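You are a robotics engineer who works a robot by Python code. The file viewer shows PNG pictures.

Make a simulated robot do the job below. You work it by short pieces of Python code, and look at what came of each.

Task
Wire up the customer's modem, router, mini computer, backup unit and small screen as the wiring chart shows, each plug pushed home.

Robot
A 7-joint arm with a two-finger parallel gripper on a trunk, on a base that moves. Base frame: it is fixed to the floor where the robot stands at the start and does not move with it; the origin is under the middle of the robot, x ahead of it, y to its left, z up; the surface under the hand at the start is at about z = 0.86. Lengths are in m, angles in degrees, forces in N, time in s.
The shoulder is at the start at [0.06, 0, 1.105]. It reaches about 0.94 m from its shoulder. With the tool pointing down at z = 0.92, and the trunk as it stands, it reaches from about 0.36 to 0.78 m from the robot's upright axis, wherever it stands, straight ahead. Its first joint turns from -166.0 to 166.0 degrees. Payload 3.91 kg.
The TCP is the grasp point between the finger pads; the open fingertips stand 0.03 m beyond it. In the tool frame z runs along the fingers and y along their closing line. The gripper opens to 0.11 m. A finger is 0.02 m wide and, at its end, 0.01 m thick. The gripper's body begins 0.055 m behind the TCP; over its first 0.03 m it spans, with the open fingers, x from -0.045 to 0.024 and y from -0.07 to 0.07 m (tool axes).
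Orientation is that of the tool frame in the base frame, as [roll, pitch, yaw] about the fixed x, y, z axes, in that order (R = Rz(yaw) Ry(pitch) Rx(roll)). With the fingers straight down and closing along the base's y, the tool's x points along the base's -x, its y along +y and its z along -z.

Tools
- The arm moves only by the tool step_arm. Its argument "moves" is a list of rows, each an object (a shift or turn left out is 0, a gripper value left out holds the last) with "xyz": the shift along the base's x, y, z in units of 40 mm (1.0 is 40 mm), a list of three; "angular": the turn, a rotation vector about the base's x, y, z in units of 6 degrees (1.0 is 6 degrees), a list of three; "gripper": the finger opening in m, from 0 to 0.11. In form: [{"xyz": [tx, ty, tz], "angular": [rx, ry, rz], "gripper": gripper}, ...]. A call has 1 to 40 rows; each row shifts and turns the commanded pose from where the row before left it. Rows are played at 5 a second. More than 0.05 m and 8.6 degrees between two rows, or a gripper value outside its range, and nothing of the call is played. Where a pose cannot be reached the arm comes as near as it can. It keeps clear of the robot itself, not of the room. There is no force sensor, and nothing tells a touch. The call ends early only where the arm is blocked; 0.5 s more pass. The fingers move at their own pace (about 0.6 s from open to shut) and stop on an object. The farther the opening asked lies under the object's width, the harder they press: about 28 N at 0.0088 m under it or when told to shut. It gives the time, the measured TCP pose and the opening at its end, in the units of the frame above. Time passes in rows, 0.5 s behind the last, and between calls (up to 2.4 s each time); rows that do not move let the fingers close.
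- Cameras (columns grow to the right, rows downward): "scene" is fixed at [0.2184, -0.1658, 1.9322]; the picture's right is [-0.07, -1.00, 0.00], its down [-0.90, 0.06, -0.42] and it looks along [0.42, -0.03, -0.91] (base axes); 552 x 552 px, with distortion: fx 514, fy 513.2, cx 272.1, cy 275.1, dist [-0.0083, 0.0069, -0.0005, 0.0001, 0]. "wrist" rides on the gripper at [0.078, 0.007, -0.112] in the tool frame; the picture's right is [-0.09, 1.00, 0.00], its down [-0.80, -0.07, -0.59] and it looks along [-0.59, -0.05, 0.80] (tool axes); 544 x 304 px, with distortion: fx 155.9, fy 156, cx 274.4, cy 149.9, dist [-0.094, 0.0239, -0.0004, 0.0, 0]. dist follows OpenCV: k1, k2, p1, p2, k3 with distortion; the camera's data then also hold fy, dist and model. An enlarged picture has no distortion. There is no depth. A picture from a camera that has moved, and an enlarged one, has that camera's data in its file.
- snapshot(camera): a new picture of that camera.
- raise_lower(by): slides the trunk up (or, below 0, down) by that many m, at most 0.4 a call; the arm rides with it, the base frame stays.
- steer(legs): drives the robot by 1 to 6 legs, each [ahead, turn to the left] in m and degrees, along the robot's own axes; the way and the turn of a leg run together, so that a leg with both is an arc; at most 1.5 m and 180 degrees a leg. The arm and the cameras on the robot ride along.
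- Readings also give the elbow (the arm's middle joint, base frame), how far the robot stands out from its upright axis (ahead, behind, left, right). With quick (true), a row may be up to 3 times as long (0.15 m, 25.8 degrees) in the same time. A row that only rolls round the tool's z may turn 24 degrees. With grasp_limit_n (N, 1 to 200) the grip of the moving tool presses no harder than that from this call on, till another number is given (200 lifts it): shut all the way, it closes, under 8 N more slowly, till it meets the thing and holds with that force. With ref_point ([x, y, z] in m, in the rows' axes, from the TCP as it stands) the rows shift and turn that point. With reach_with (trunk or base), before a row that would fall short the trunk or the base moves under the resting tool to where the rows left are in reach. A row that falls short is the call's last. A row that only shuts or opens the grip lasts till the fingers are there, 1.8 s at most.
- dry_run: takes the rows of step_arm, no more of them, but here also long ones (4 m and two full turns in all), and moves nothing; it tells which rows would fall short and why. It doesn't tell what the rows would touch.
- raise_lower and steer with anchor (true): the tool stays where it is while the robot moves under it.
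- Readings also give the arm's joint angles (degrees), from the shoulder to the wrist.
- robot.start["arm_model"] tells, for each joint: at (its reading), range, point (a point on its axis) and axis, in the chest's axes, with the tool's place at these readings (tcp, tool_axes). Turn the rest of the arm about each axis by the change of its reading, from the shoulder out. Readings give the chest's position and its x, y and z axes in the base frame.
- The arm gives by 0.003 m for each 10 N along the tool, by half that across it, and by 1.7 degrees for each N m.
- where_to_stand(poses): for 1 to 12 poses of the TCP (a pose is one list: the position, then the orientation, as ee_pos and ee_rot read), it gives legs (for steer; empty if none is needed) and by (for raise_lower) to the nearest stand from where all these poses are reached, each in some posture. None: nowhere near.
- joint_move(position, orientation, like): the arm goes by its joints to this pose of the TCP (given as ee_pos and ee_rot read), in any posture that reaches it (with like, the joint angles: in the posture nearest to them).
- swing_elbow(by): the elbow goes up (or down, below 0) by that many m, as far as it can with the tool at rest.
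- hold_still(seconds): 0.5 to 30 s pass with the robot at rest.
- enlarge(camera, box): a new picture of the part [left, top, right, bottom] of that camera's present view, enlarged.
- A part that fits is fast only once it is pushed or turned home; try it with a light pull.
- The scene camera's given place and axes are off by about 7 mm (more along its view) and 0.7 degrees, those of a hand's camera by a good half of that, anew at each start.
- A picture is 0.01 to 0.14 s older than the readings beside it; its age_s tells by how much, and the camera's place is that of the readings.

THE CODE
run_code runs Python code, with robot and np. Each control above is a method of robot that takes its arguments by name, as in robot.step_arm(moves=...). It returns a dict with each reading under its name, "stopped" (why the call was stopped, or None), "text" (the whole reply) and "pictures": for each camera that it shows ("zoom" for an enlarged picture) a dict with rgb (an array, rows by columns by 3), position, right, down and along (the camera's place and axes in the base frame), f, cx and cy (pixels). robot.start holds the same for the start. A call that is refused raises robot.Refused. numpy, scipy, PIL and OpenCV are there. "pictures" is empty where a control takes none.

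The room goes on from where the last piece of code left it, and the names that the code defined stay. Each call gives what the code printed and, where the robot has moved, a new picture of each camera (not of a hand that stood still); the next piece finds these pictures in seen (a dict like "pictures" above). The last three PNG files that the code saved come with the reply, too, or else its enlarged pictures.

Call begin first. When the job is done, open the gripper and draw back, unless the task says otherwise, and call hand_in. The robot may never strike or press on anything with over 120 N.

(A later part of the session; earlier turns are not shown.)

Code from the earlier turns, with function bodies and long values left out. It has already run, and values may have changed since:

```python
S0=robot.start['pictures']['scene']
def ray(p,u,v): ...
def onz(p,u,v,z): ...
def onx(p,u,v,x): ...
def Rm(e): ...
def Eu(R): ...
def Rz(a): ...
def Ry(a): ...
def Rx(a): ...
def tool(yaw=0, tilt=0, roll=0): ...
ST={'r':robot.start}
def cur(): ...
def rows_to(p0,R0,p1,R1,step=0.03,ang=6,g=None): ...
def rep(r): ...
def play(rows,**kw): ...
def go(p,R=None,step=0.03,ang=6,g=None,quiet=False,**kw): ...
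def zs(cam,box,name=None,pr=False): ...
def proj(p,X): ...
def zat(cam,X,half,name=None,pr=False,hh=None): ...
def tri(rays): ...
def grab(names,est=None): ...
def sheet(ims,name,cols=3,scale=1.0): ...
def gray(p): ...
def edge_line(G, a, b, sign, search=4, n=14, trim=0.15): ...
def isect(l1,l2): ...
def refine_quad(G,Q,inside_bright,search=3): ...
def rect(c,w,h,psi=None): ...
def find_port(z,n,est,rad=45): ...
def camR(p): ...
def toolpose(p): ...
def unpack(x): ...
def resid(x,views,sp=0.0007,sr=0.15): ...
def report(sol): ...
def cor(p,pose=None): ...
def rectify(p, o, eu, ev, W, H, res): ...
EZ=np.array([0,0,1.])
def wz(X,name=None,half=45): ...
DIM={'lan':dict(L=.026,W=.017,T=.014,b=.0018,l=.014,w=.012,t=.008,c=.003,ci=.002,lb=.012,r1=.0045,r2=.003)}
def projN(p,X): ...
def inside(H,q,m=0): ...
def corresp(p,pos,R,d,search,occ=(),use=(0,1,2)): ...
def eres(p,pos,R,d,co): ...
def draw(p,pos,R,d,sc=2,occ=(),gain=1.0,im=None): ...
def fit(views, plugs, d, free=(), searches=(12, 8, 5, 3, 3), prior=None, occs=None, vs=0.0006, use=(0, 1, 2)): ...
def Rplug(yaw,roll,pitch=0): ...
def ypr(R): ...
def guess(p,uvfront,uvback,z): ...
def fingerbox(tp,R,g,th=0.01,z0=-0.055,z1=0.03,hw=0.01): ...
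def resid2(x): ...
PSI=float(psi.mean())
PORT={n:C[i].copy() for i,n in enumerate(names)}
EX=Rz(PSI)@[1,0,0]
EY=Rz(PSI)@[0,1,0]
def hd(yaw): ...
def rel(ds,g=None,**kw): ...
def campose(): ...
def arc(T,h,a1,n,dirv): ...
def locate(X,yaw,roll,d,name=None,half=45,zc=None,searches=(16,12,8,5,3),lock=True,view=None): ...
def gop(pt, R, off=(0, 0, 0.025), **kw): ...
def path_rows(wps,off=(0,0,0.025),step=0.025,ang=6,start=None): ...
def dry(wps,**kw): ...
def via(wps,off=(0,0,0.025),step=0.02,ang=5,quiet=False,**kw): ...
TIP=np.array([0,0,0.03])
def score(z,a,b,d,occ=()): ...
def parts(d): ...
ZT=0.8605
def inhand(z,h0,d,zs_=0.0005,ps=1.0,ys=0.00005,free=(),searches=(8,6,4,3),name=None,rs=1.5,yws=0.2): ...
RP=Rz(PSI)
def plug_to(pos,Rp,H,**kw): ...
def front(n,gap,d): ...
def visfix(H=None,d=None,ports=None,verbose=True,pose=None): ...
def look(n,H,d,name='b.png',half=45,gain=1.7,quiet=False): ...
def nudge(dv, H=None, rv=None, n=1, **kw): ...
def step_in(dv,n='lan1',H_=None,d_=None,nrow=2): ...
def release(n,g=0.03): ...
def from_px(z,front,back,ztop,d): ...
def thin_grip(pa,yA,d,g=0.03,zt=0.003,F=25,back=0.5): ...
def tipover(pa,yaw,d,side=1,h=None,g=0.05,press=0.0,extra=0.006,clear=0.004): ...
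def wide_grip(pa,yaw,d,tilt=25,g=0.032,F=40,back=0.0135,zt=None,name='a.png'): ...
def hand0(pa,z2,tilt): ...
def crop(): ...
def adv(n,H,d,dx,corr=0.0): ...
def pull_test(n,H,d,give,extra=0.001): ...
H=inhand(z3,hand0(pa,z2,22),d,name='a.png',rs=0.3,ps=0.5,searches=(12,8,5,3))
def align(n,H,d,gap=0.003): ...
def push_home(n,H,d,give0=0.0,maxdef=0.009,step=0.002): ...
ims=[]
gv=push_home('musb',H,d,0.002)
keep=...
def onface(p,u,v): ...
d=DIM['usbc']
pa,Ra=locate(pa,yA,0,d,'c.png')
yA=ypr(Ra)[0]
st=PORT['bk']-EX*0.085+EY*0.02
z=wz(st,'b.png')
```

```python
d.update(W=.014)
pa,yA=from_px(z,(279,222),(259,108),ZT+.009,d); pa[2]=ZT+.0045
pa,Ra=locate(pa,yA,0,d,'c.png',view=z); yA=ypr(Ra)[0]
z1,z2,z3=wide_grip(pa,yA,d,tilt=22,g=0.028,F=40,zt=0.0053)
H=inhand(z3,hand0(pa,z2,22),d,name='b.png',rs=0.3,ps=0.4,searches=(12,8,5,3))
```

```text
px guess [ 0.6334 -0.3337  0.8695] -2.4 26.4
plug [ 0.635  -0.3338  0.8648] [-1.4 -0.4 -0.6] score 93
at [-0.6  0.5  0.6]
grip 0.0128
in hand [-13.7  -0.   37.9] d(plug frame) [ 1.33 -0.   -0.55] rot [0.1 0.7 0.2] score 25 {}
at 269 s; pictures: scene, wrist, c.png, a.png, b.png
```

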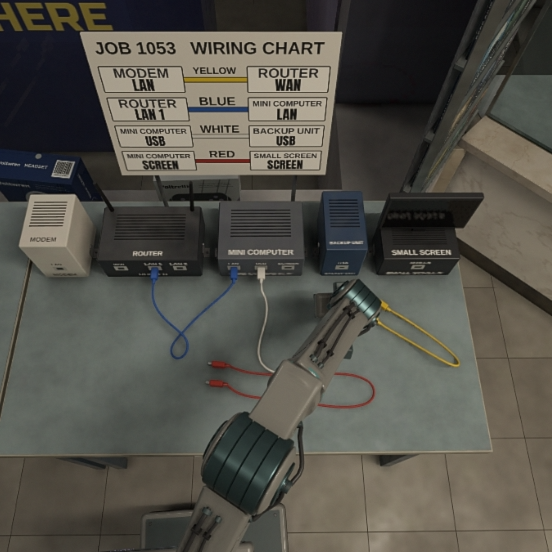

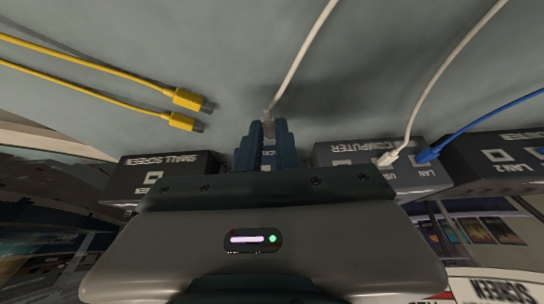

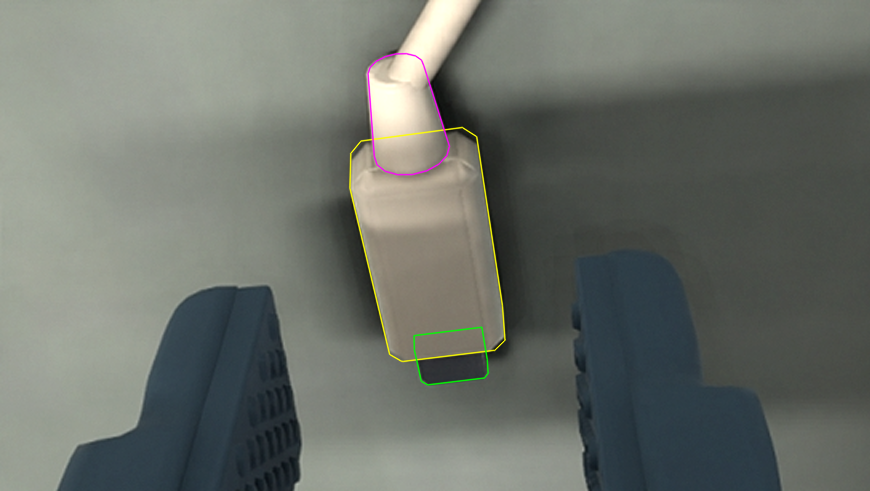

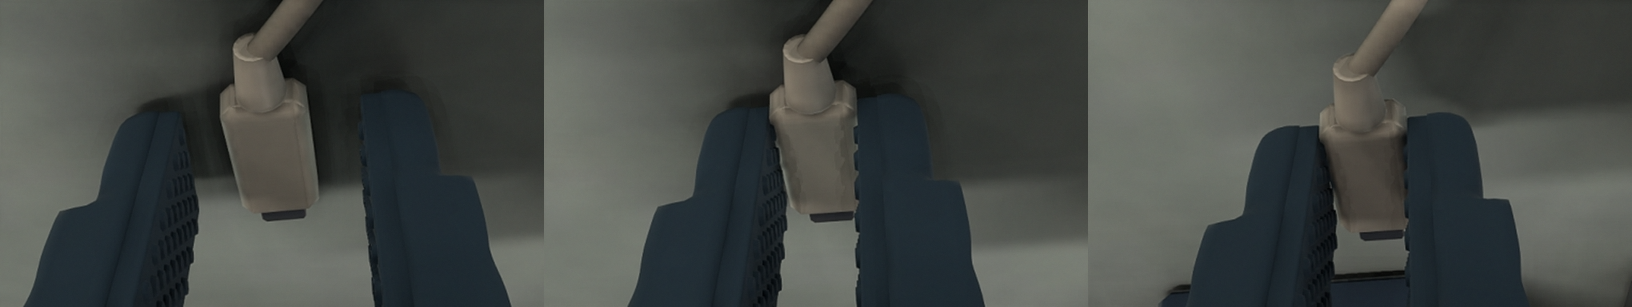

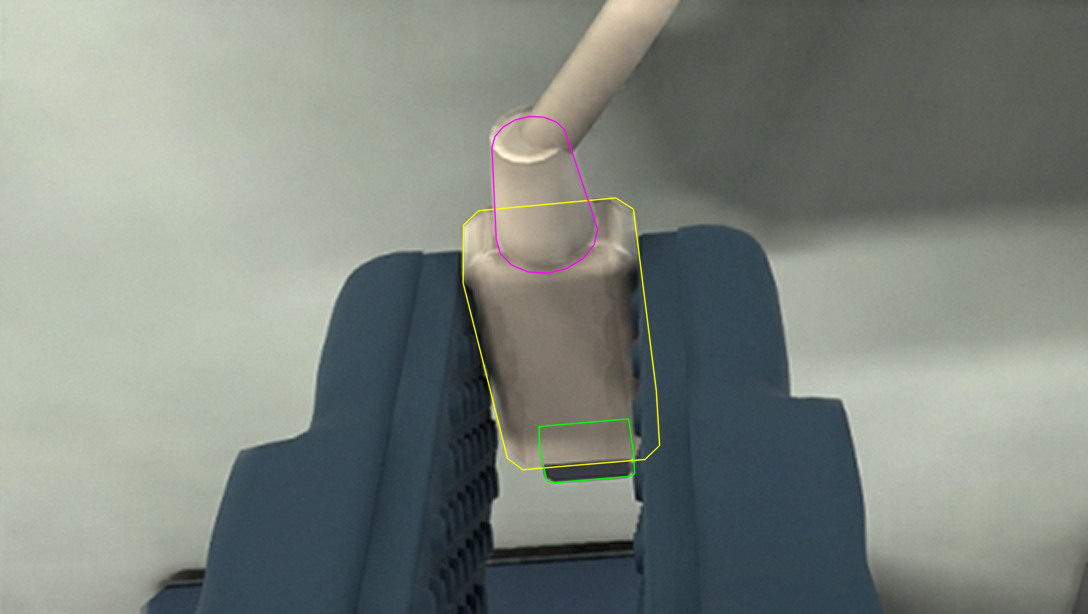

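```python
H=(H[0],tool(0,22).T)
dry([(front('bk',-0.012,d),RP@H[1].T)],off=H[0])
align('bk',H,d); ims=[crop()]
adv('bk',H,d,0.002,0.4); adv('bk',H,d,0.002,0.4)
sheet(ims,'b.png',3); rep(ST['r'])
```

```text
every row is in reach
visfix [-0.33  0.53  0.55  0.02 -0.    0.01] n 166 rms 0.56 ['bk', 'mscr', 'musb', 'scr', 'mlan']
tip rel. port (fwd,left,up) mm [-14.53   1.67   0.06] ang [ 0.2  -0.07 -0.15]
tip rel. port (fwd,left,up) mm [-5.66  0.07  0.58] ang [-0.33 -0.12  0.37]
tip rel. port (fwd,left,up) mm [-3.44 -0.13 -0.15] ang [-0.31 -0.03  0.4 ]
tip rel. port (fwd,left,up) mm [-2.32 -0.18 -0.22] ang [-0.31  0.01  0.39]
tip rel. port (fwd,left,up) mm [-0.65 -0.37  0.08] ang [-0.31  0.01  0.38]
t 273.8 pos [0.6708, -0.3559, 0.9379] rot [179.6, 22.0, 176.2] w 0.0128 q [30.4, 46.2, -5.7, 65.3, 19.7, 51.0, -40.1] stop None
at 274 s; pictures: scene, wrist, b.png
```

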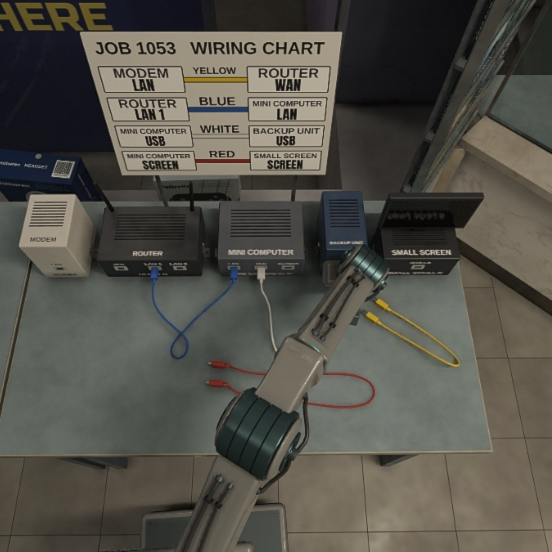

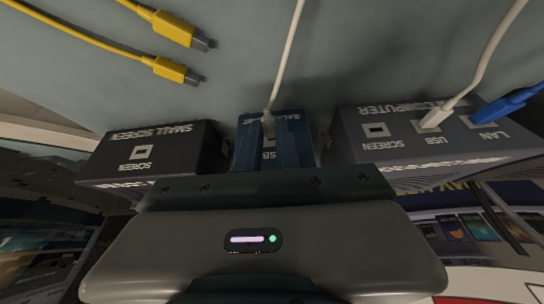

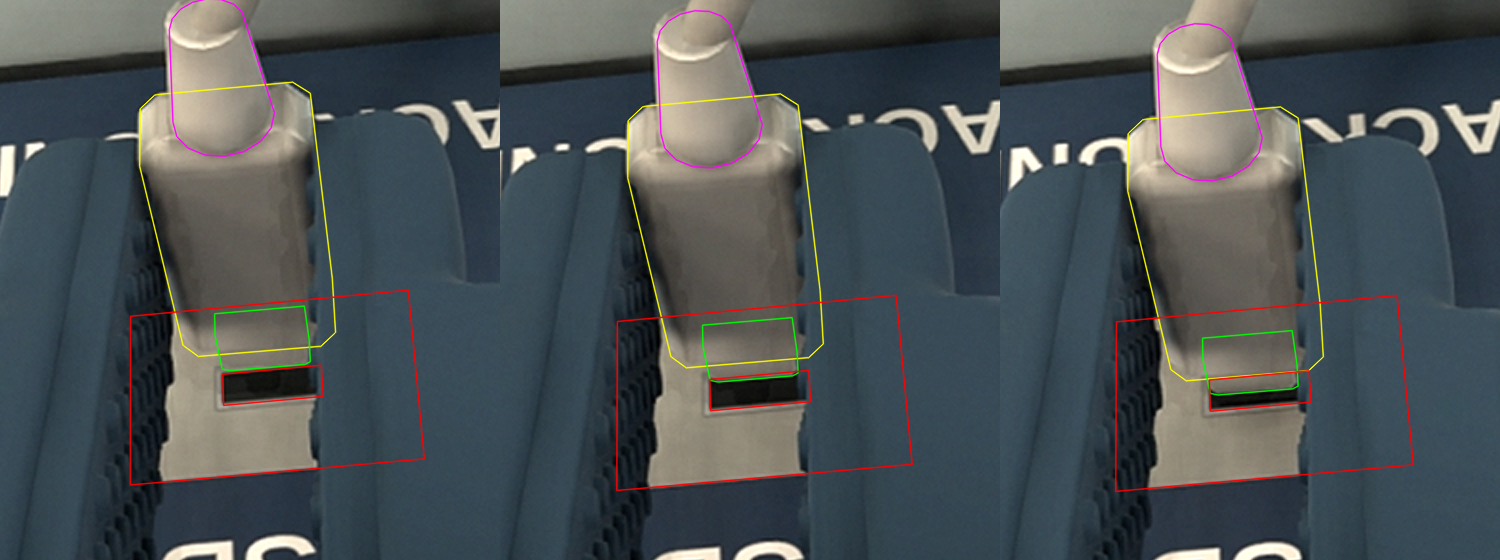

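```python
ims=[]
adv('bk',H,d,0.0015,0.5); adv('bk',H,d,0.0015,0.3); adv('bk',H,d,0.0015)
sheet(ims,'b.png',3)
```

```text
tip rel. port (fwd,left,up) mm [ 0.52 -0.05 -0.41] ang [-0.39 -0.03  0.38]
tip rel. port (fwd,left,up) mm [ 1.94  0.08 -0.44] ang [-0.35  0.26  0.42]
tip rel. port (fwd,left,up) mm [ 2.23  0.04 -0.44] ang [-0.35  0.37  0.44]
at 276 s; pictures: scene, wrist, b.png
```

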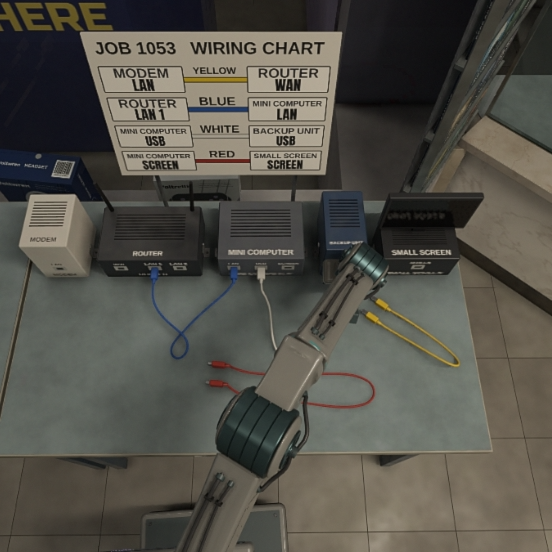

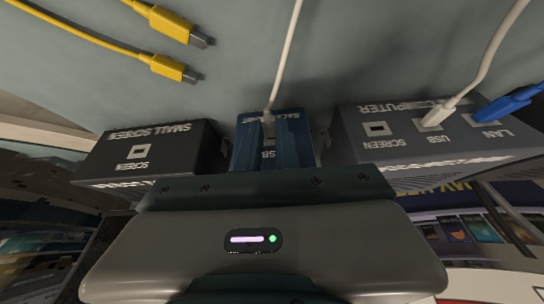

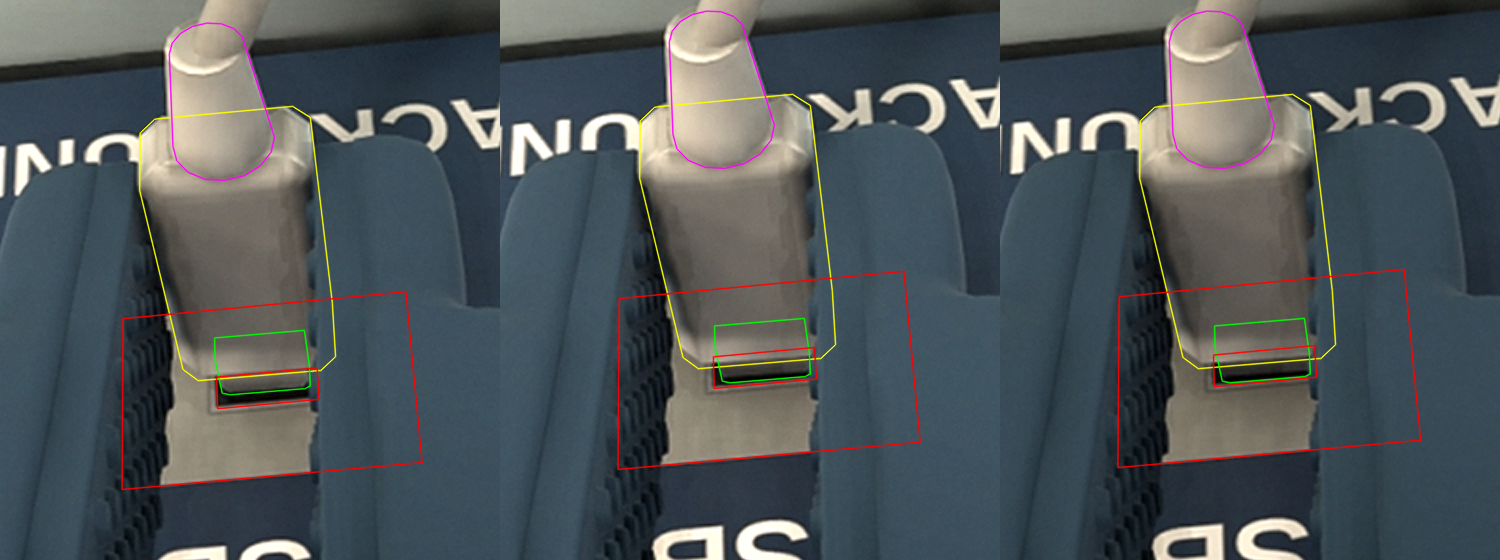

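```python
ims=[]
adv('bk',H,d,0.001,0.7)
gv=push_home('bk',H,d,0.002,maxdef=0.007,step=0.0015)
sheet([ims[0],ims[len(ims)//2],ims[-1]],'b.png',3)
```

```text
tip rel. port (fwd,left,up) mm [ 2.66 -0.05 -0.44] ang [-0.33  0.55  0.48]
tip rel. port (fwd,left,up) mm [ 3.48 -0.24 -0.45] ang [-0.33  0.69  0.51]
tip rel. port (fwd,left,up) mm [ 3.75 -0.22 -0.43] ang [-0.4   0.7   0.44]
tip rel. port (fwd,left,up) mm [ 4.41 -0.25 -0.44] ang [-0.33  0.78  0.51]
tip rel. port (fwd,left,up) mm [ 6.89 -0.3  -0.51] ang [-0.4   0.82  0.41]
tip rel. port (fwd,left,up) mm [ 7.64 -0.26 -0.54] ang [-0.4   0.79  0.42]
tip rel. port (fwd,left,up) mm [ 7.68 -0.27 -0.53] ang [-0.32  0.97  0.48]
seated, give 6.6
at 279 s; pictures: scene, wrist, b.png
```

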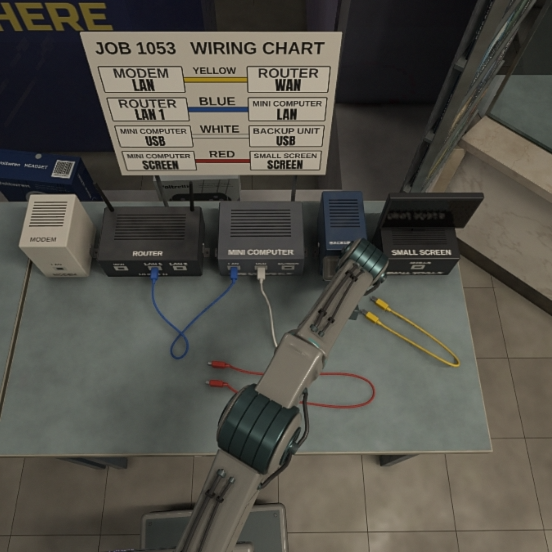

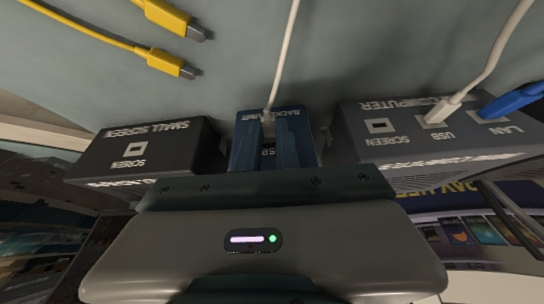

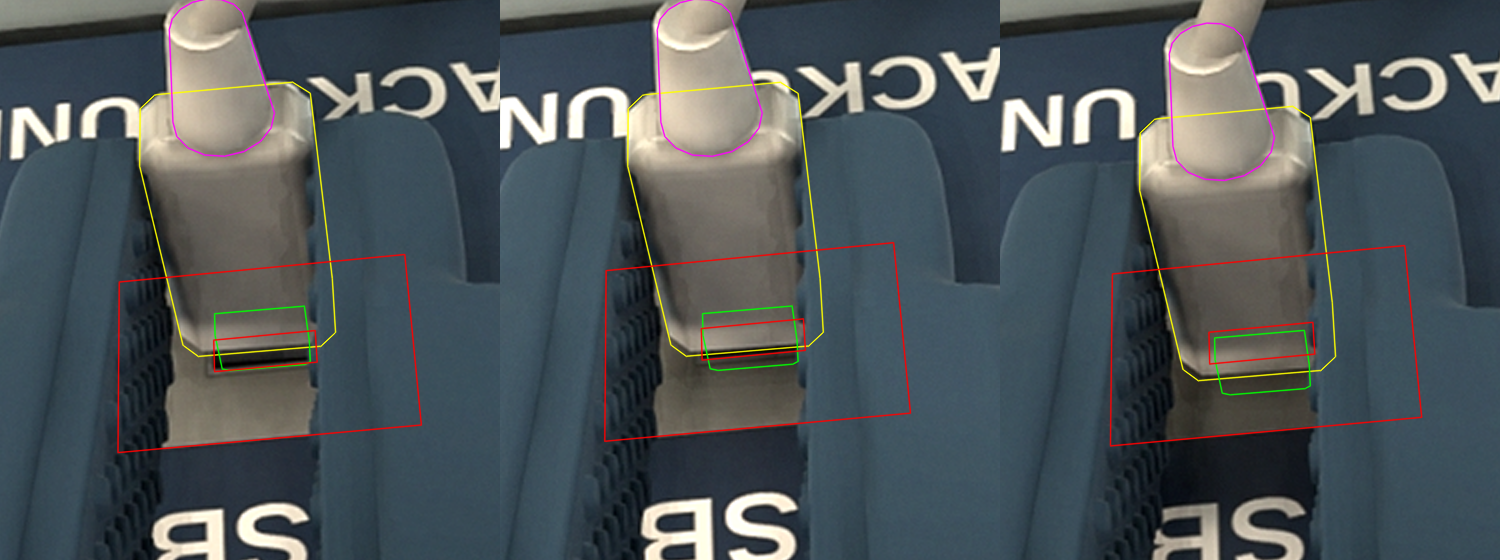

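```python
ims=[]; pull_test('bk',H,d,gv,0.0015)
r=release('bk',0.03)
z=wz(PORT['bk']-EX*0.012,'a.png')
d=DIM['lan']
r=via([([0.62,-0.40,0.95],tool(15,10)),([0.598,-0.418,0.90],tool(50,0))],off=TIP)
r=play([{'gripper':0.03}])
z=wz([0.598,-0.418,0.868],'b.png')
```

```text
tip rel. port (fwd,left,up) mm [ 7.7  -0.28 -0.49] ang [-0.39  0.39  0.36]
tip rel. port (fwd,left,up) mm [ 7.69 -0.27 -0.43] ang [-0.44 -0.06  0.25]
tip rel. port (fwd,left,up) mm [ 7.68 -0.28 -0.42] ang [-0.44  0.11  0.31]
t 286.7 pos [0.5977, -0.419, 0.9299] rot [179.9, -0.2, -129.5] w 0.0298 q [37.1, 54.7, -1.6, 47.6, 1.2, 77.9, -88.8] stop None
   err mm [-0.4 -1.  -0.1] deg [-0.09  0.2   0.5 ]
at 287 s; pictures: scene, wrist, a.png, b.png
```

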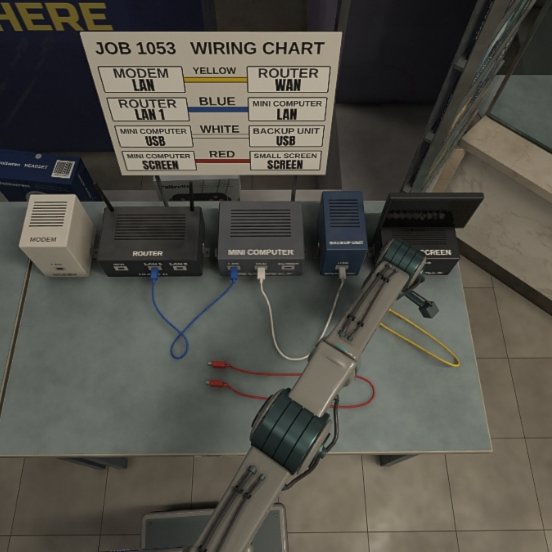

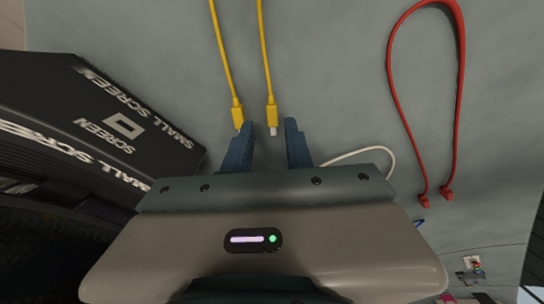

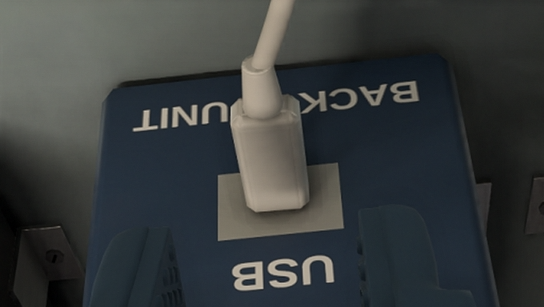

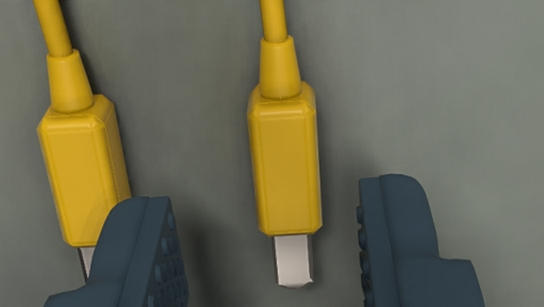

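```python
pa,yA=from_px(z,(291,233),(281,113),ZT+.015,d); pa[2]=ZT+.0075
pa,Ra=locate(pa,yA,90,d,None,view=z); yA=ypr(Ra)[0]
thin_grip(pa,yA,d,g=0.026)
r=via([([0.585,-0.42,0.92],tool(yA,0)),([0.54,-0.42,1.02],tool(25,5))],off=TIP)
z=wz(cur()[0],'a.png',90)
```

```text
px guess [ 0.6048 -0.4059  0.8755] 48.8 25.1
plug [ 0.6052 -0.4052  0.8682] [49.2  0.5 91.9] score 94
t 289.3 pos [0.5977, -0.4149, 0.8941] rot [179.9, -0.2, -130.8] w 0.0257 q [36.9, 55.4, -1.7, 52.0, 1.3, 72.7, -87.5] stop None
   err mm [1.3 0.6 0.6] deg [-0.09  0.21  0.03]
grip 0.0121
t 292.5 pos [0.5367, -0.4205, 1.0519] rot [179.9, 5.4, -155.0] w 0.0121 q [39.9, 41.0, -6.6, 54.0, 9.5, 83.5, -70.8] stop None
   err mm [-0.8  0.7  2. ] deg [ 0.26 -0.32  0.01]
at 293 s; pictures: scene, wrist, a.png
```

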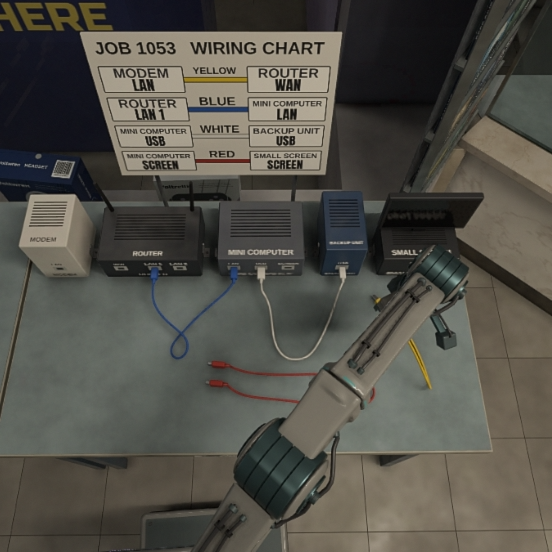

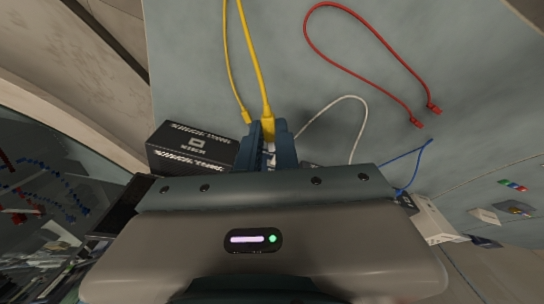

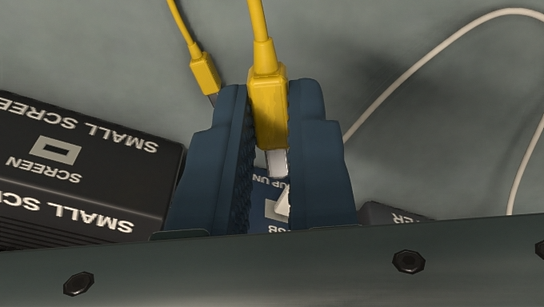

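```python
r=robot.raise_lower(by=0.16); ST['r']=r; rep(r)
wps=[([0.56,-0.43,1.28],tool(0,22)),([0.55,-0.42,1.35],tool(-10,25))]
dry(wps,off=TIP)
r=via(wps,off=TIP,step=0.012)
r=robot.hold_still(seconds=2); ST['r']=r
za=zs('scene',[300,230,520,450],'a.png')
```

```text
t 295.0 pos [0.5366, -0.4214, 1.2096] rot [179.8, 5.5, -154.9] w 0.0121 q [39.9, 41.1, -6.6, 53.8, 9.6, 83.7, -70.9] stop None
every row is in reach
t 298.4 pos [0.5394, -0.4177, 1.3804] rot [179.9, 24.6, 169.8] w 0.0121 q [41.4, 32.0, -9.4, 44.7, 20.2, 84.0, -37.1] stop None
   err mm [1.7 0.1 3.1] deg [ 0.16  0.38 -0.16]
at 301 s; pictures: scene, wrist, a.png
```

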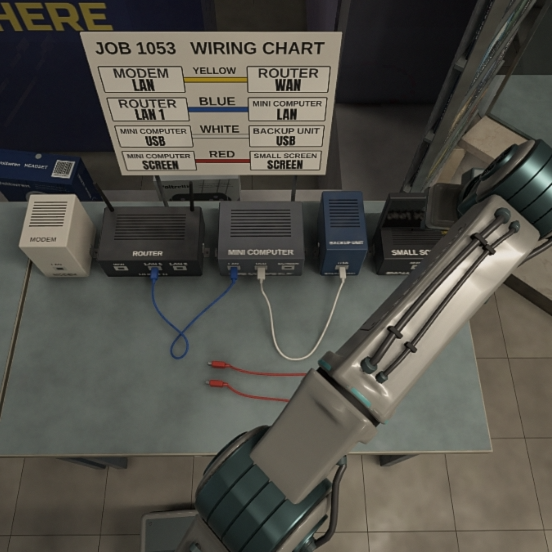

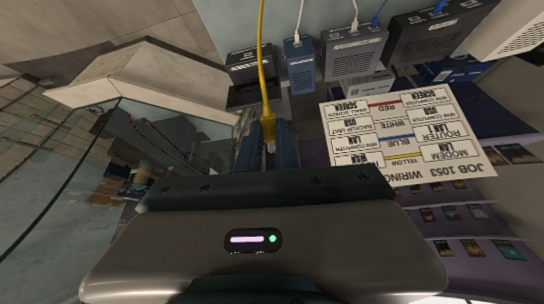

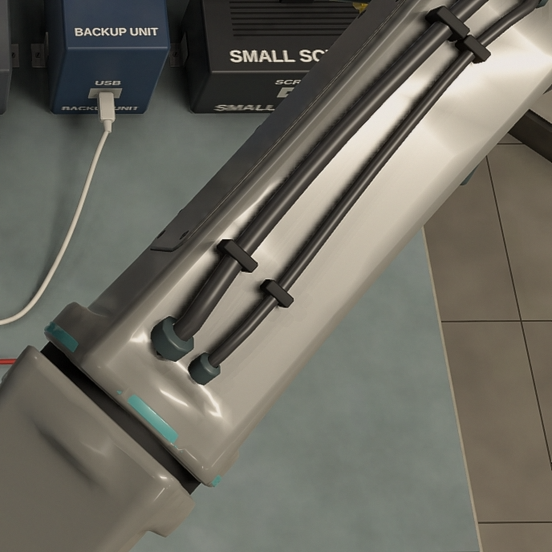

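```python
wps=[([0.48,-0.38,1.36],tool(-10,3))]
dry(wps,off=TIP)
r=via(wps,off=TIP,step=0.012)
r=robot.hold_still(seconds=1.5); ST['r']=r
za=wz([0.42,-0.37,0.93],'a.png',70)
```

```text
every row is in reach
t 305.2 pos [0.4791, -0.3794, 1.3908] rot [-179.5, 3.0, 169.9] w 0.0121 q [37.4, 33.1, -13.2, 37.8, 9.1, 106.9, -35.4] stop None
   err mm [0.6 0.1 0.8] deg [-0.49  0.09 -0.13]
at 307 s; pictures: scene, wrist, a.png
```

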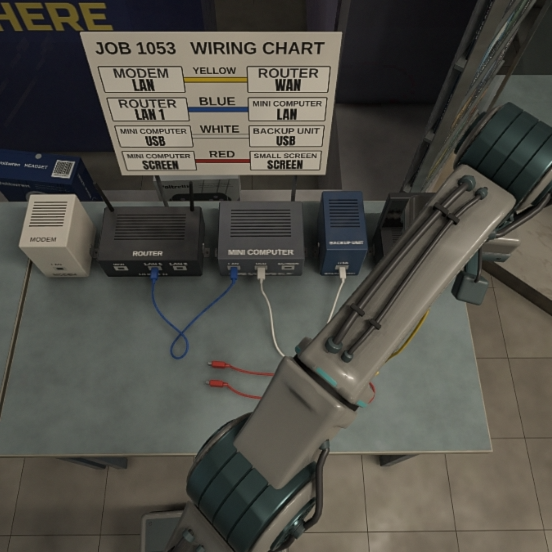

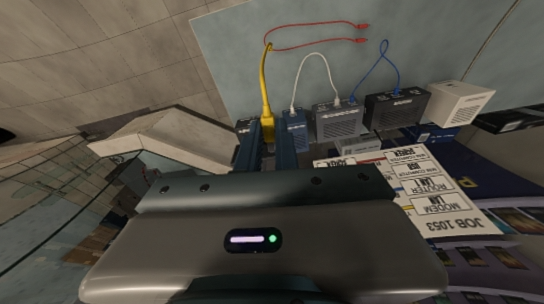

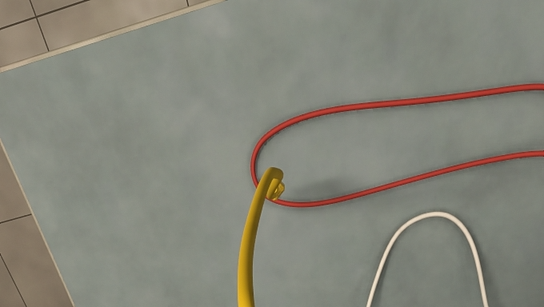

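```python
wps=[([0.50,-0.15,1.36],tool(-5,0)),([0.54,0.16,1.36],tool(0,0)),([0.66,0.17,1.34],tool(0,20))]
dry(wps,off=TIP)
r=via(wps,off=TIP,step=0.014)
r=robot.hold_still(seconds=2.5); ST['r']=r
za=zs('scene',[0,200,240,440],'a.png')
```

```text
every row is in reach
t 320.6 pos [0.6467, 0.1724, 1.3684] rot [-179.9, 20.3, -179.8] w 0.0121 q [-16.1, 27.0, 4.1, 53.6, -8.7, 80.4, 19.3] stop None
   err mm [-2.9  2.4  0.3] deg [-0.09 -0.3   0.17]
at 323 s; pictures: scene, wrist, a.png
```

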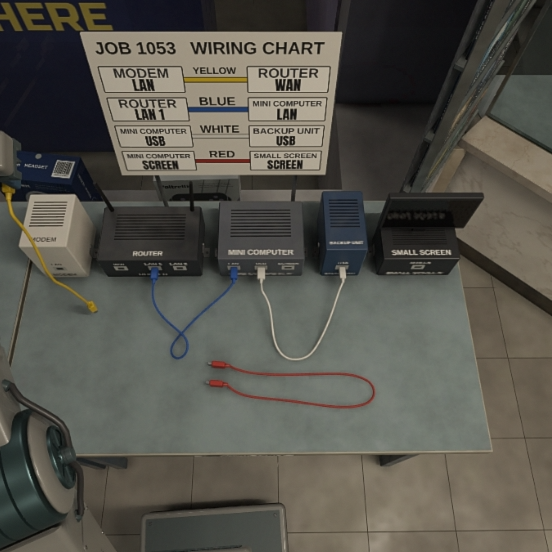

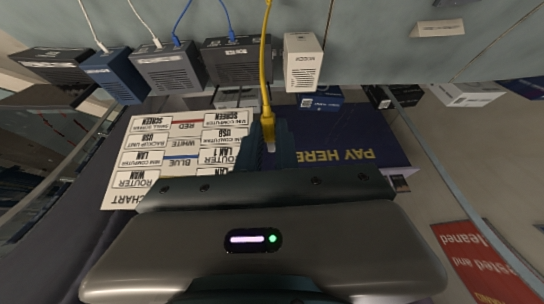

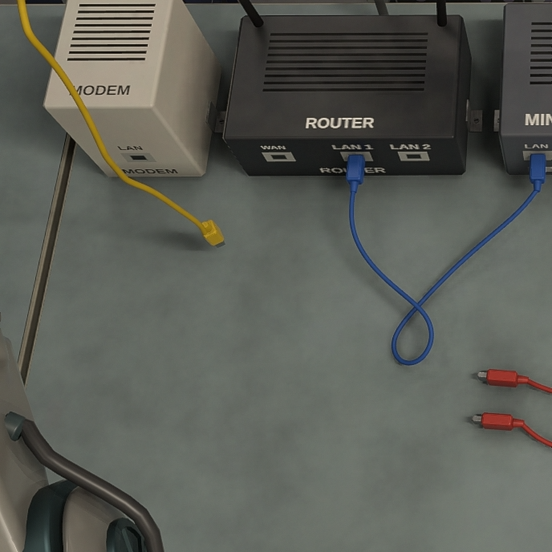

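```python
r=via([([0.665,0.165,1.305],tool(0,20)),([0.62,0.165,1.28],tool(0,15))],off=TIP,step=0.008)
za=zs('scene',[0,200,240,440],'a.png')
r=via([([0.53,0.17,1.235],tool(0,3))],off=TIP,step=0.01)
zb=zs('scene',[0,200,240,440],'b.png')
```

```text
t 328.8 pos [0.6146, 0.1633, 1.3091] rot [179.7, 14.7, -179.9] w 0.0121 q [-14.8, 21.8, 4.6, 70.5, -6.4, 73.7, 19.8] stop None
   err mm [ 2.2 -1.5  0.1] deg [0.29 0.3  0.18]
t 331.6 pos [0.5272, 0.1698, 1.2652] rot [179.9, 3.0, -179.9] w 0.0121 q [-15.7, 15.3, 6.0, 86.0, -2.8, 75.9, 21.9] stop None
   err mm [-1.2 -0.1  0.2] deg [0.1  0.   0.11]
at 332 s; pictures: scene, wrist, a.png, b.png
```

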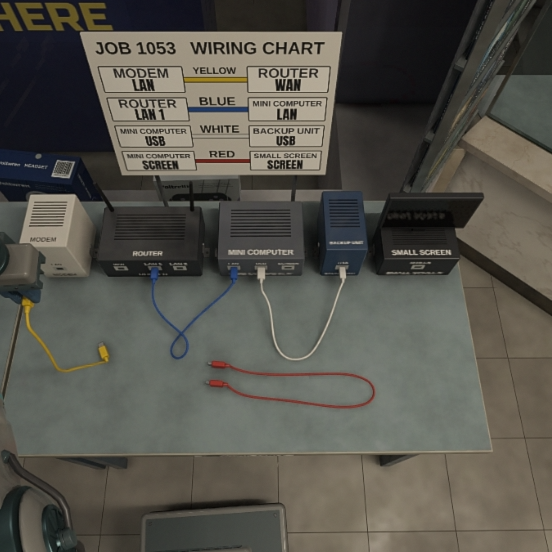

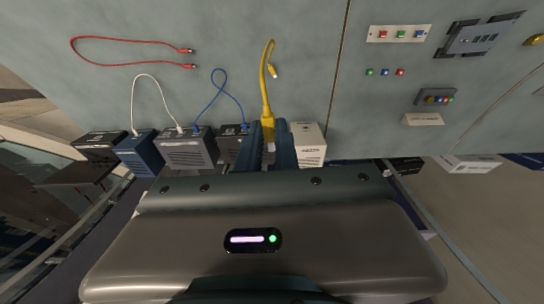

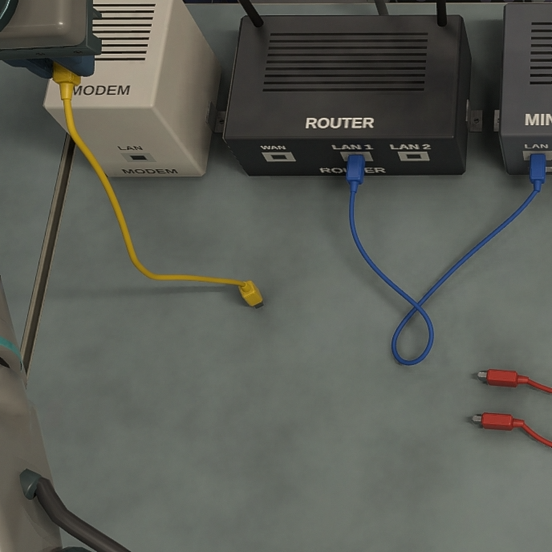

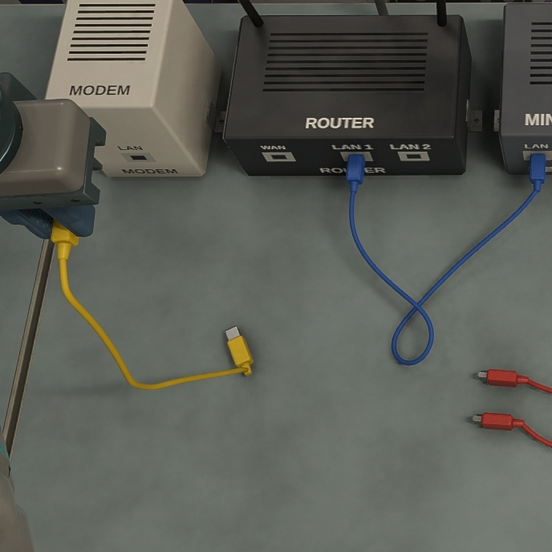

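```python
r=via([([0.53,0.22,1.12],tool(0,0)),([0.59,0.25,0.98],tool(PSI,0)),([0.635,0.255,0.90],tool(PSI,0))],off=TIP,step=0.015)
r=robot.raise_lower(by=-0.16,anchor=True); ST['r']=r
r=via([([0.635,0.255,ZT+0.0035],tool(PSI,0))],off=TIP,step=0.008)
r=play([{'gripper':0.06}]); r=rel([EZ*0.01]*3)
z=wz([0.635,0.255,0.866],'a.png')
```

```text
t 338.9 pos [0.6365, 0.2554, 0.9313] rot [-179.6, 0.0, 176.7] w 0.0121 q [-21.5, 55.9, 4.4, 73.3, -5.1, 51.2, 30.6] stop None
   err mm [1.5 0.2 1.3] deg [-0.4   0.02 -0.  ]
t 343.2 pos [0.6357, 0.2551, 0.8952] rot [179.8, 0.0, 176.6] w 0.0121 q [-20.8, 45.9, 5.4, 71.1, -4.2, 63.1, 29.9] stop None
   err mm [0.7 0.2 1.2] deg [ 0.2  -0.01 -0.1 ]
at 345 s; pictures: scene, wrist, a.png
```

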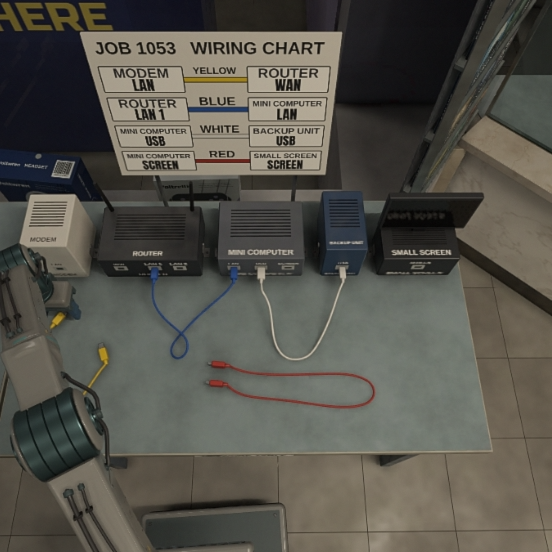

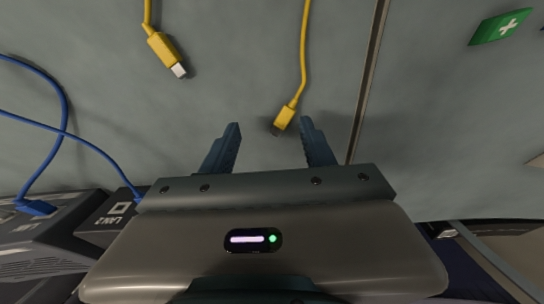

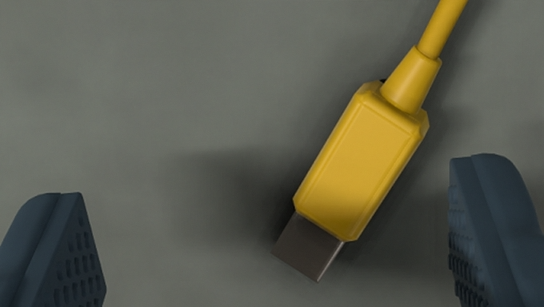

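```python
pa,yA=from_px(z,(322,227),(392,107),ZT+.012,d); pa[2]=ZT+.006
pa,Ra=locate(pa,yA,0,d,None,view=z); yA=ypr(Ra)[0]
c=pa-0.0135*hd(yA); c[2]=ZT+0.035
r=via([(c,tool(yA,27))],off=TIP)
pa2,Ra2=locate(pa,yA,0,d,'c.png'); pa=(pa+pa2)/2; yA=ypr(Ra2)[0]
z1,z2,z3=wide_grip(pa,yA,d,tilt=27)
H=inhand(z3,hand0(pa,z2,27),d,name='b.png',rs=0.3,ps=0.4,searches=(12,8,5,3))
```

```text
px guess [0.6485 0.2625 0.8725] -35.7 27.5
plug [0.6517 0.2623 0.8665] [-37.5  -0.1   0.3] score 59
t 347.3 pos [0.6312, 0.2763, 0.9199] rot [179.8, 27.0, 142.5] w 0.0596 q [-44.5, 41.9, -17.0, 79.9, -18.2, 51.1, 80.6] stop None
   err mm [ 1.1 -2.4 -2.3] deg [ 0.14 -0.11  0.1 ]
plug [0.6484 0.2613 0.8664] [-37.3   0.2   0.3] score 48
at [-0.1  2.5  0.6]
grip 0.0137
in hand [-10.3   0.   36.6] d(plug frame) [-2.89  0.01 -0.18] rot [-0.1 -0.7  0.2] score 32 {}
at 353 s; pictures: scene, wrist, c.png, a.png, b.png
```

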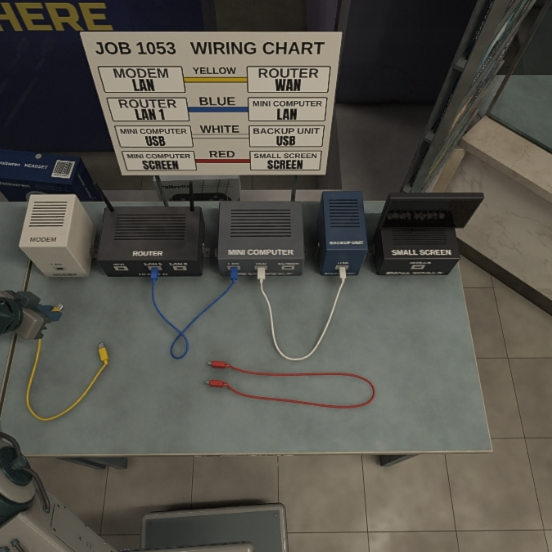

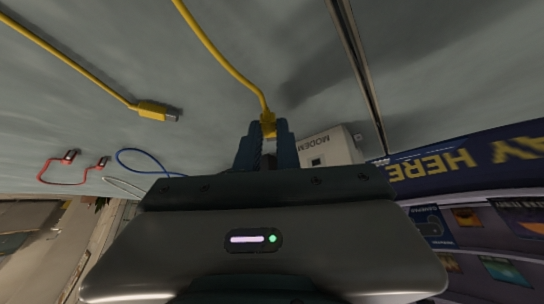

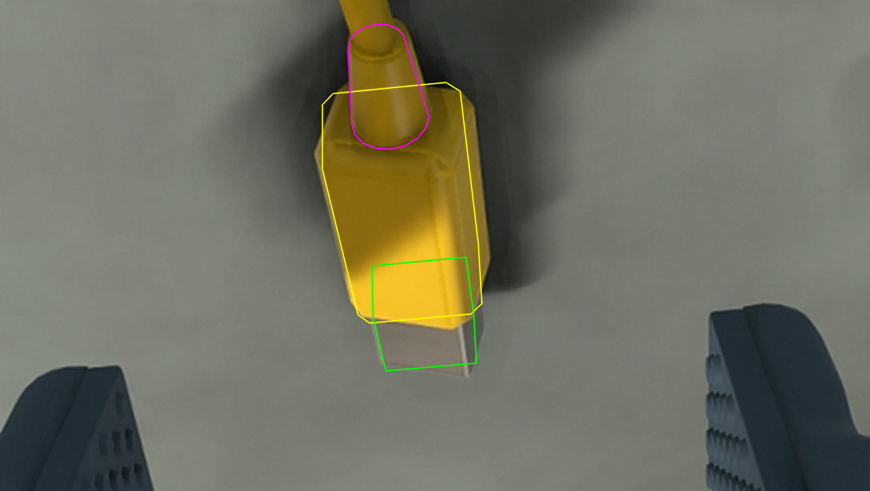

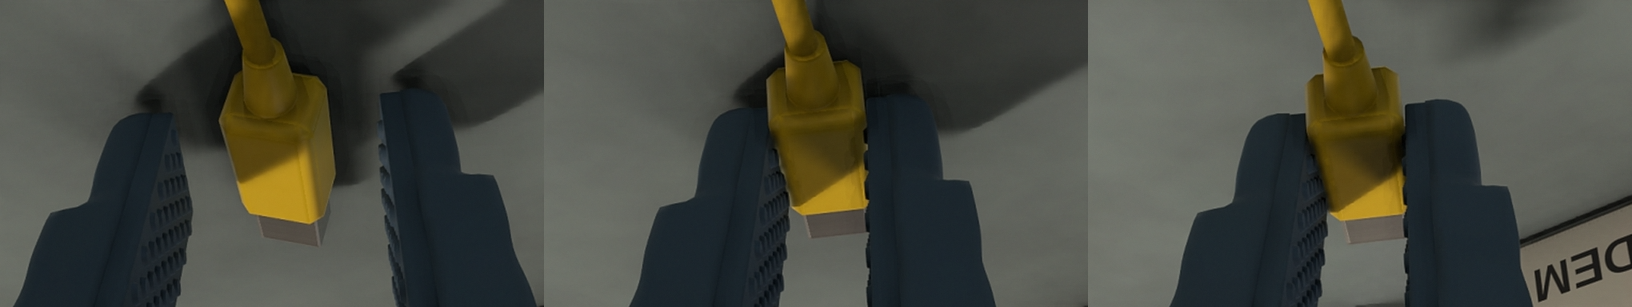

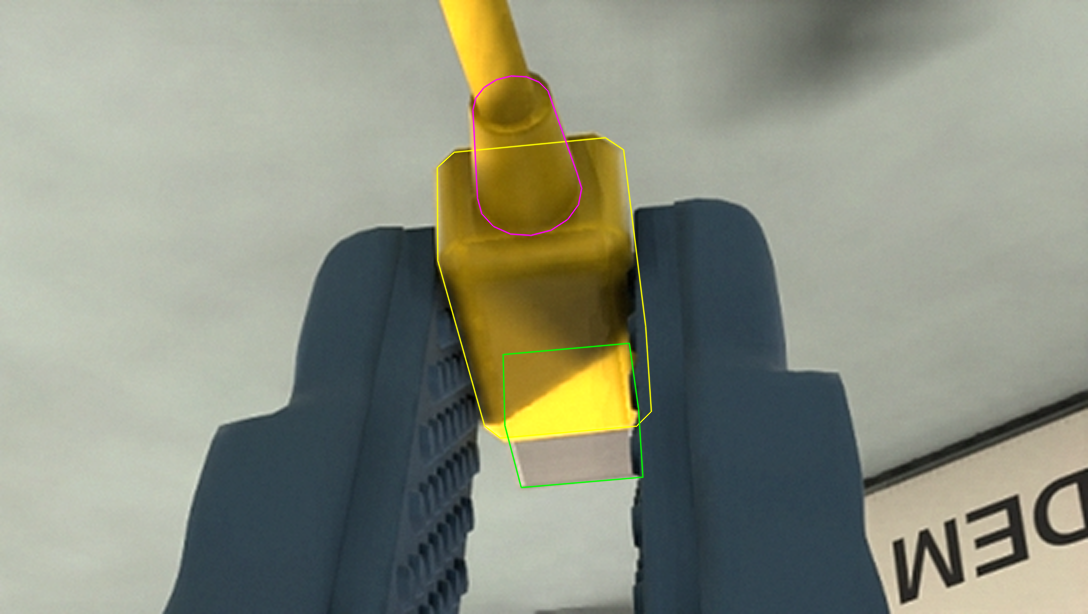

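```python
H=(H[0],tool(0,27.3).T)
align('modem',H,d); ims=[crop()]
adv('modem',H,d,0.003,0.4); adv('modem',H,d,0.003,0.4)
sheet(ims,'b.png',3)
```

```text
visfix [-0.72 -0.89  0.41 -0.06 -0.01 -0.04] n 137 rms 0.51 ['modem', 'wan', 'lan1', 'lan2']
tip rel. port (fwd,left,up) mm [-15.29   0.6    0.8 ] ang [0.32 0.01 0.04]
tip rel. port (fwd,left,up) mm [-5.21  0.19 -0.32] ang [-0.22 -0.04  0.02]
tip rel. port (fwd,left,up) mm [-3.66  0.27 -0.68] ang [-0.3  -0.03 -0.04]
tip rel. port (fwd,left,up) mm [-2.9  -0.62  0.38] ang [-0.24 -0.09 -0.01]
tip rel. port (fwd,left,up) mm [-3.22  0.82  0.13] ang [-0.17 -0.05  0.02]
tip rel. port (fwd,left,up) mm [-0.75 -0.81 -0.15] ang [-0.16 -0.16  0.04]
tip rel. port (fwd,left,up) mm [ 2.75 -0.06  0.21] ang [-0.19 -0.09  0.05]
at 360 s; pictures: scene, wrist, b.png
```

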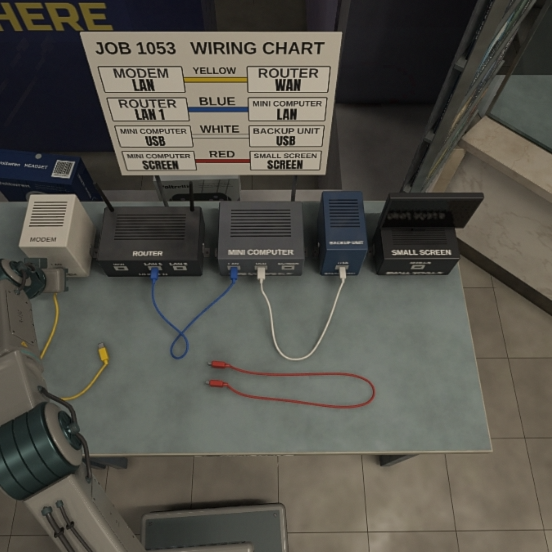

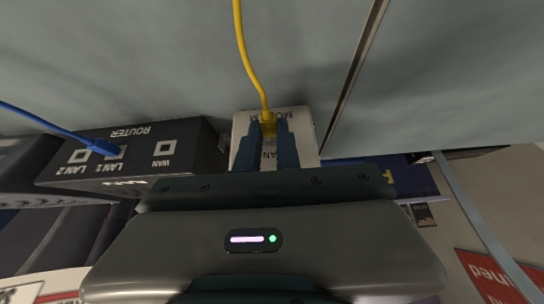

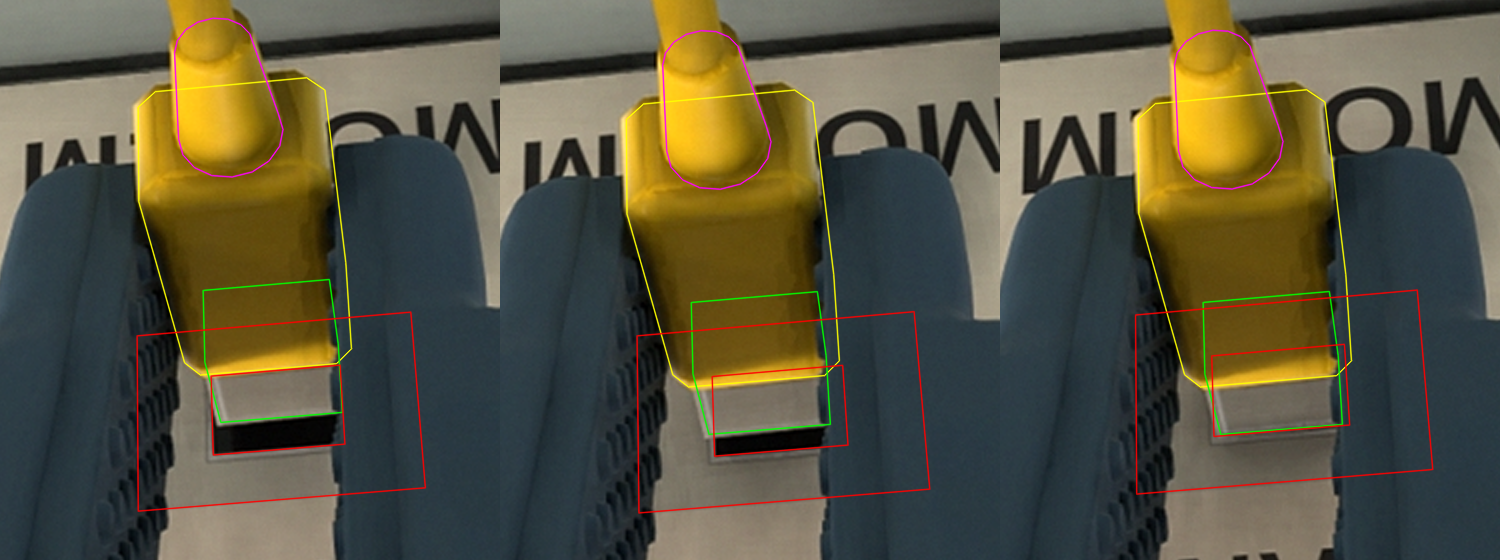

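```python
ims=[]
nudge([0.0,0,-0.0006]); look('modem',H,d,quiet=True); ims.append(crop())
adv('modem',H,d,0.002); adv('modem',H,d,0.002)
sheet(ims,'b.png',3)
```

```text
tip rel. port (fwd,left,up) mm [ 2.73 -0.16  0.01] ang [-0.2  -0.08  0.06]
tip rel. port (fwd,left,up) mm [ 4.53 -0.04 -1.11] ang [-0.28  0.05 -0.02]
tip rel. port (fwd,left,up) mm [ 5.35  0.5  -0.99] ang [-0.2   0.12 -0.02]
at 362 s; pictures: scene, wrist, b.png
```

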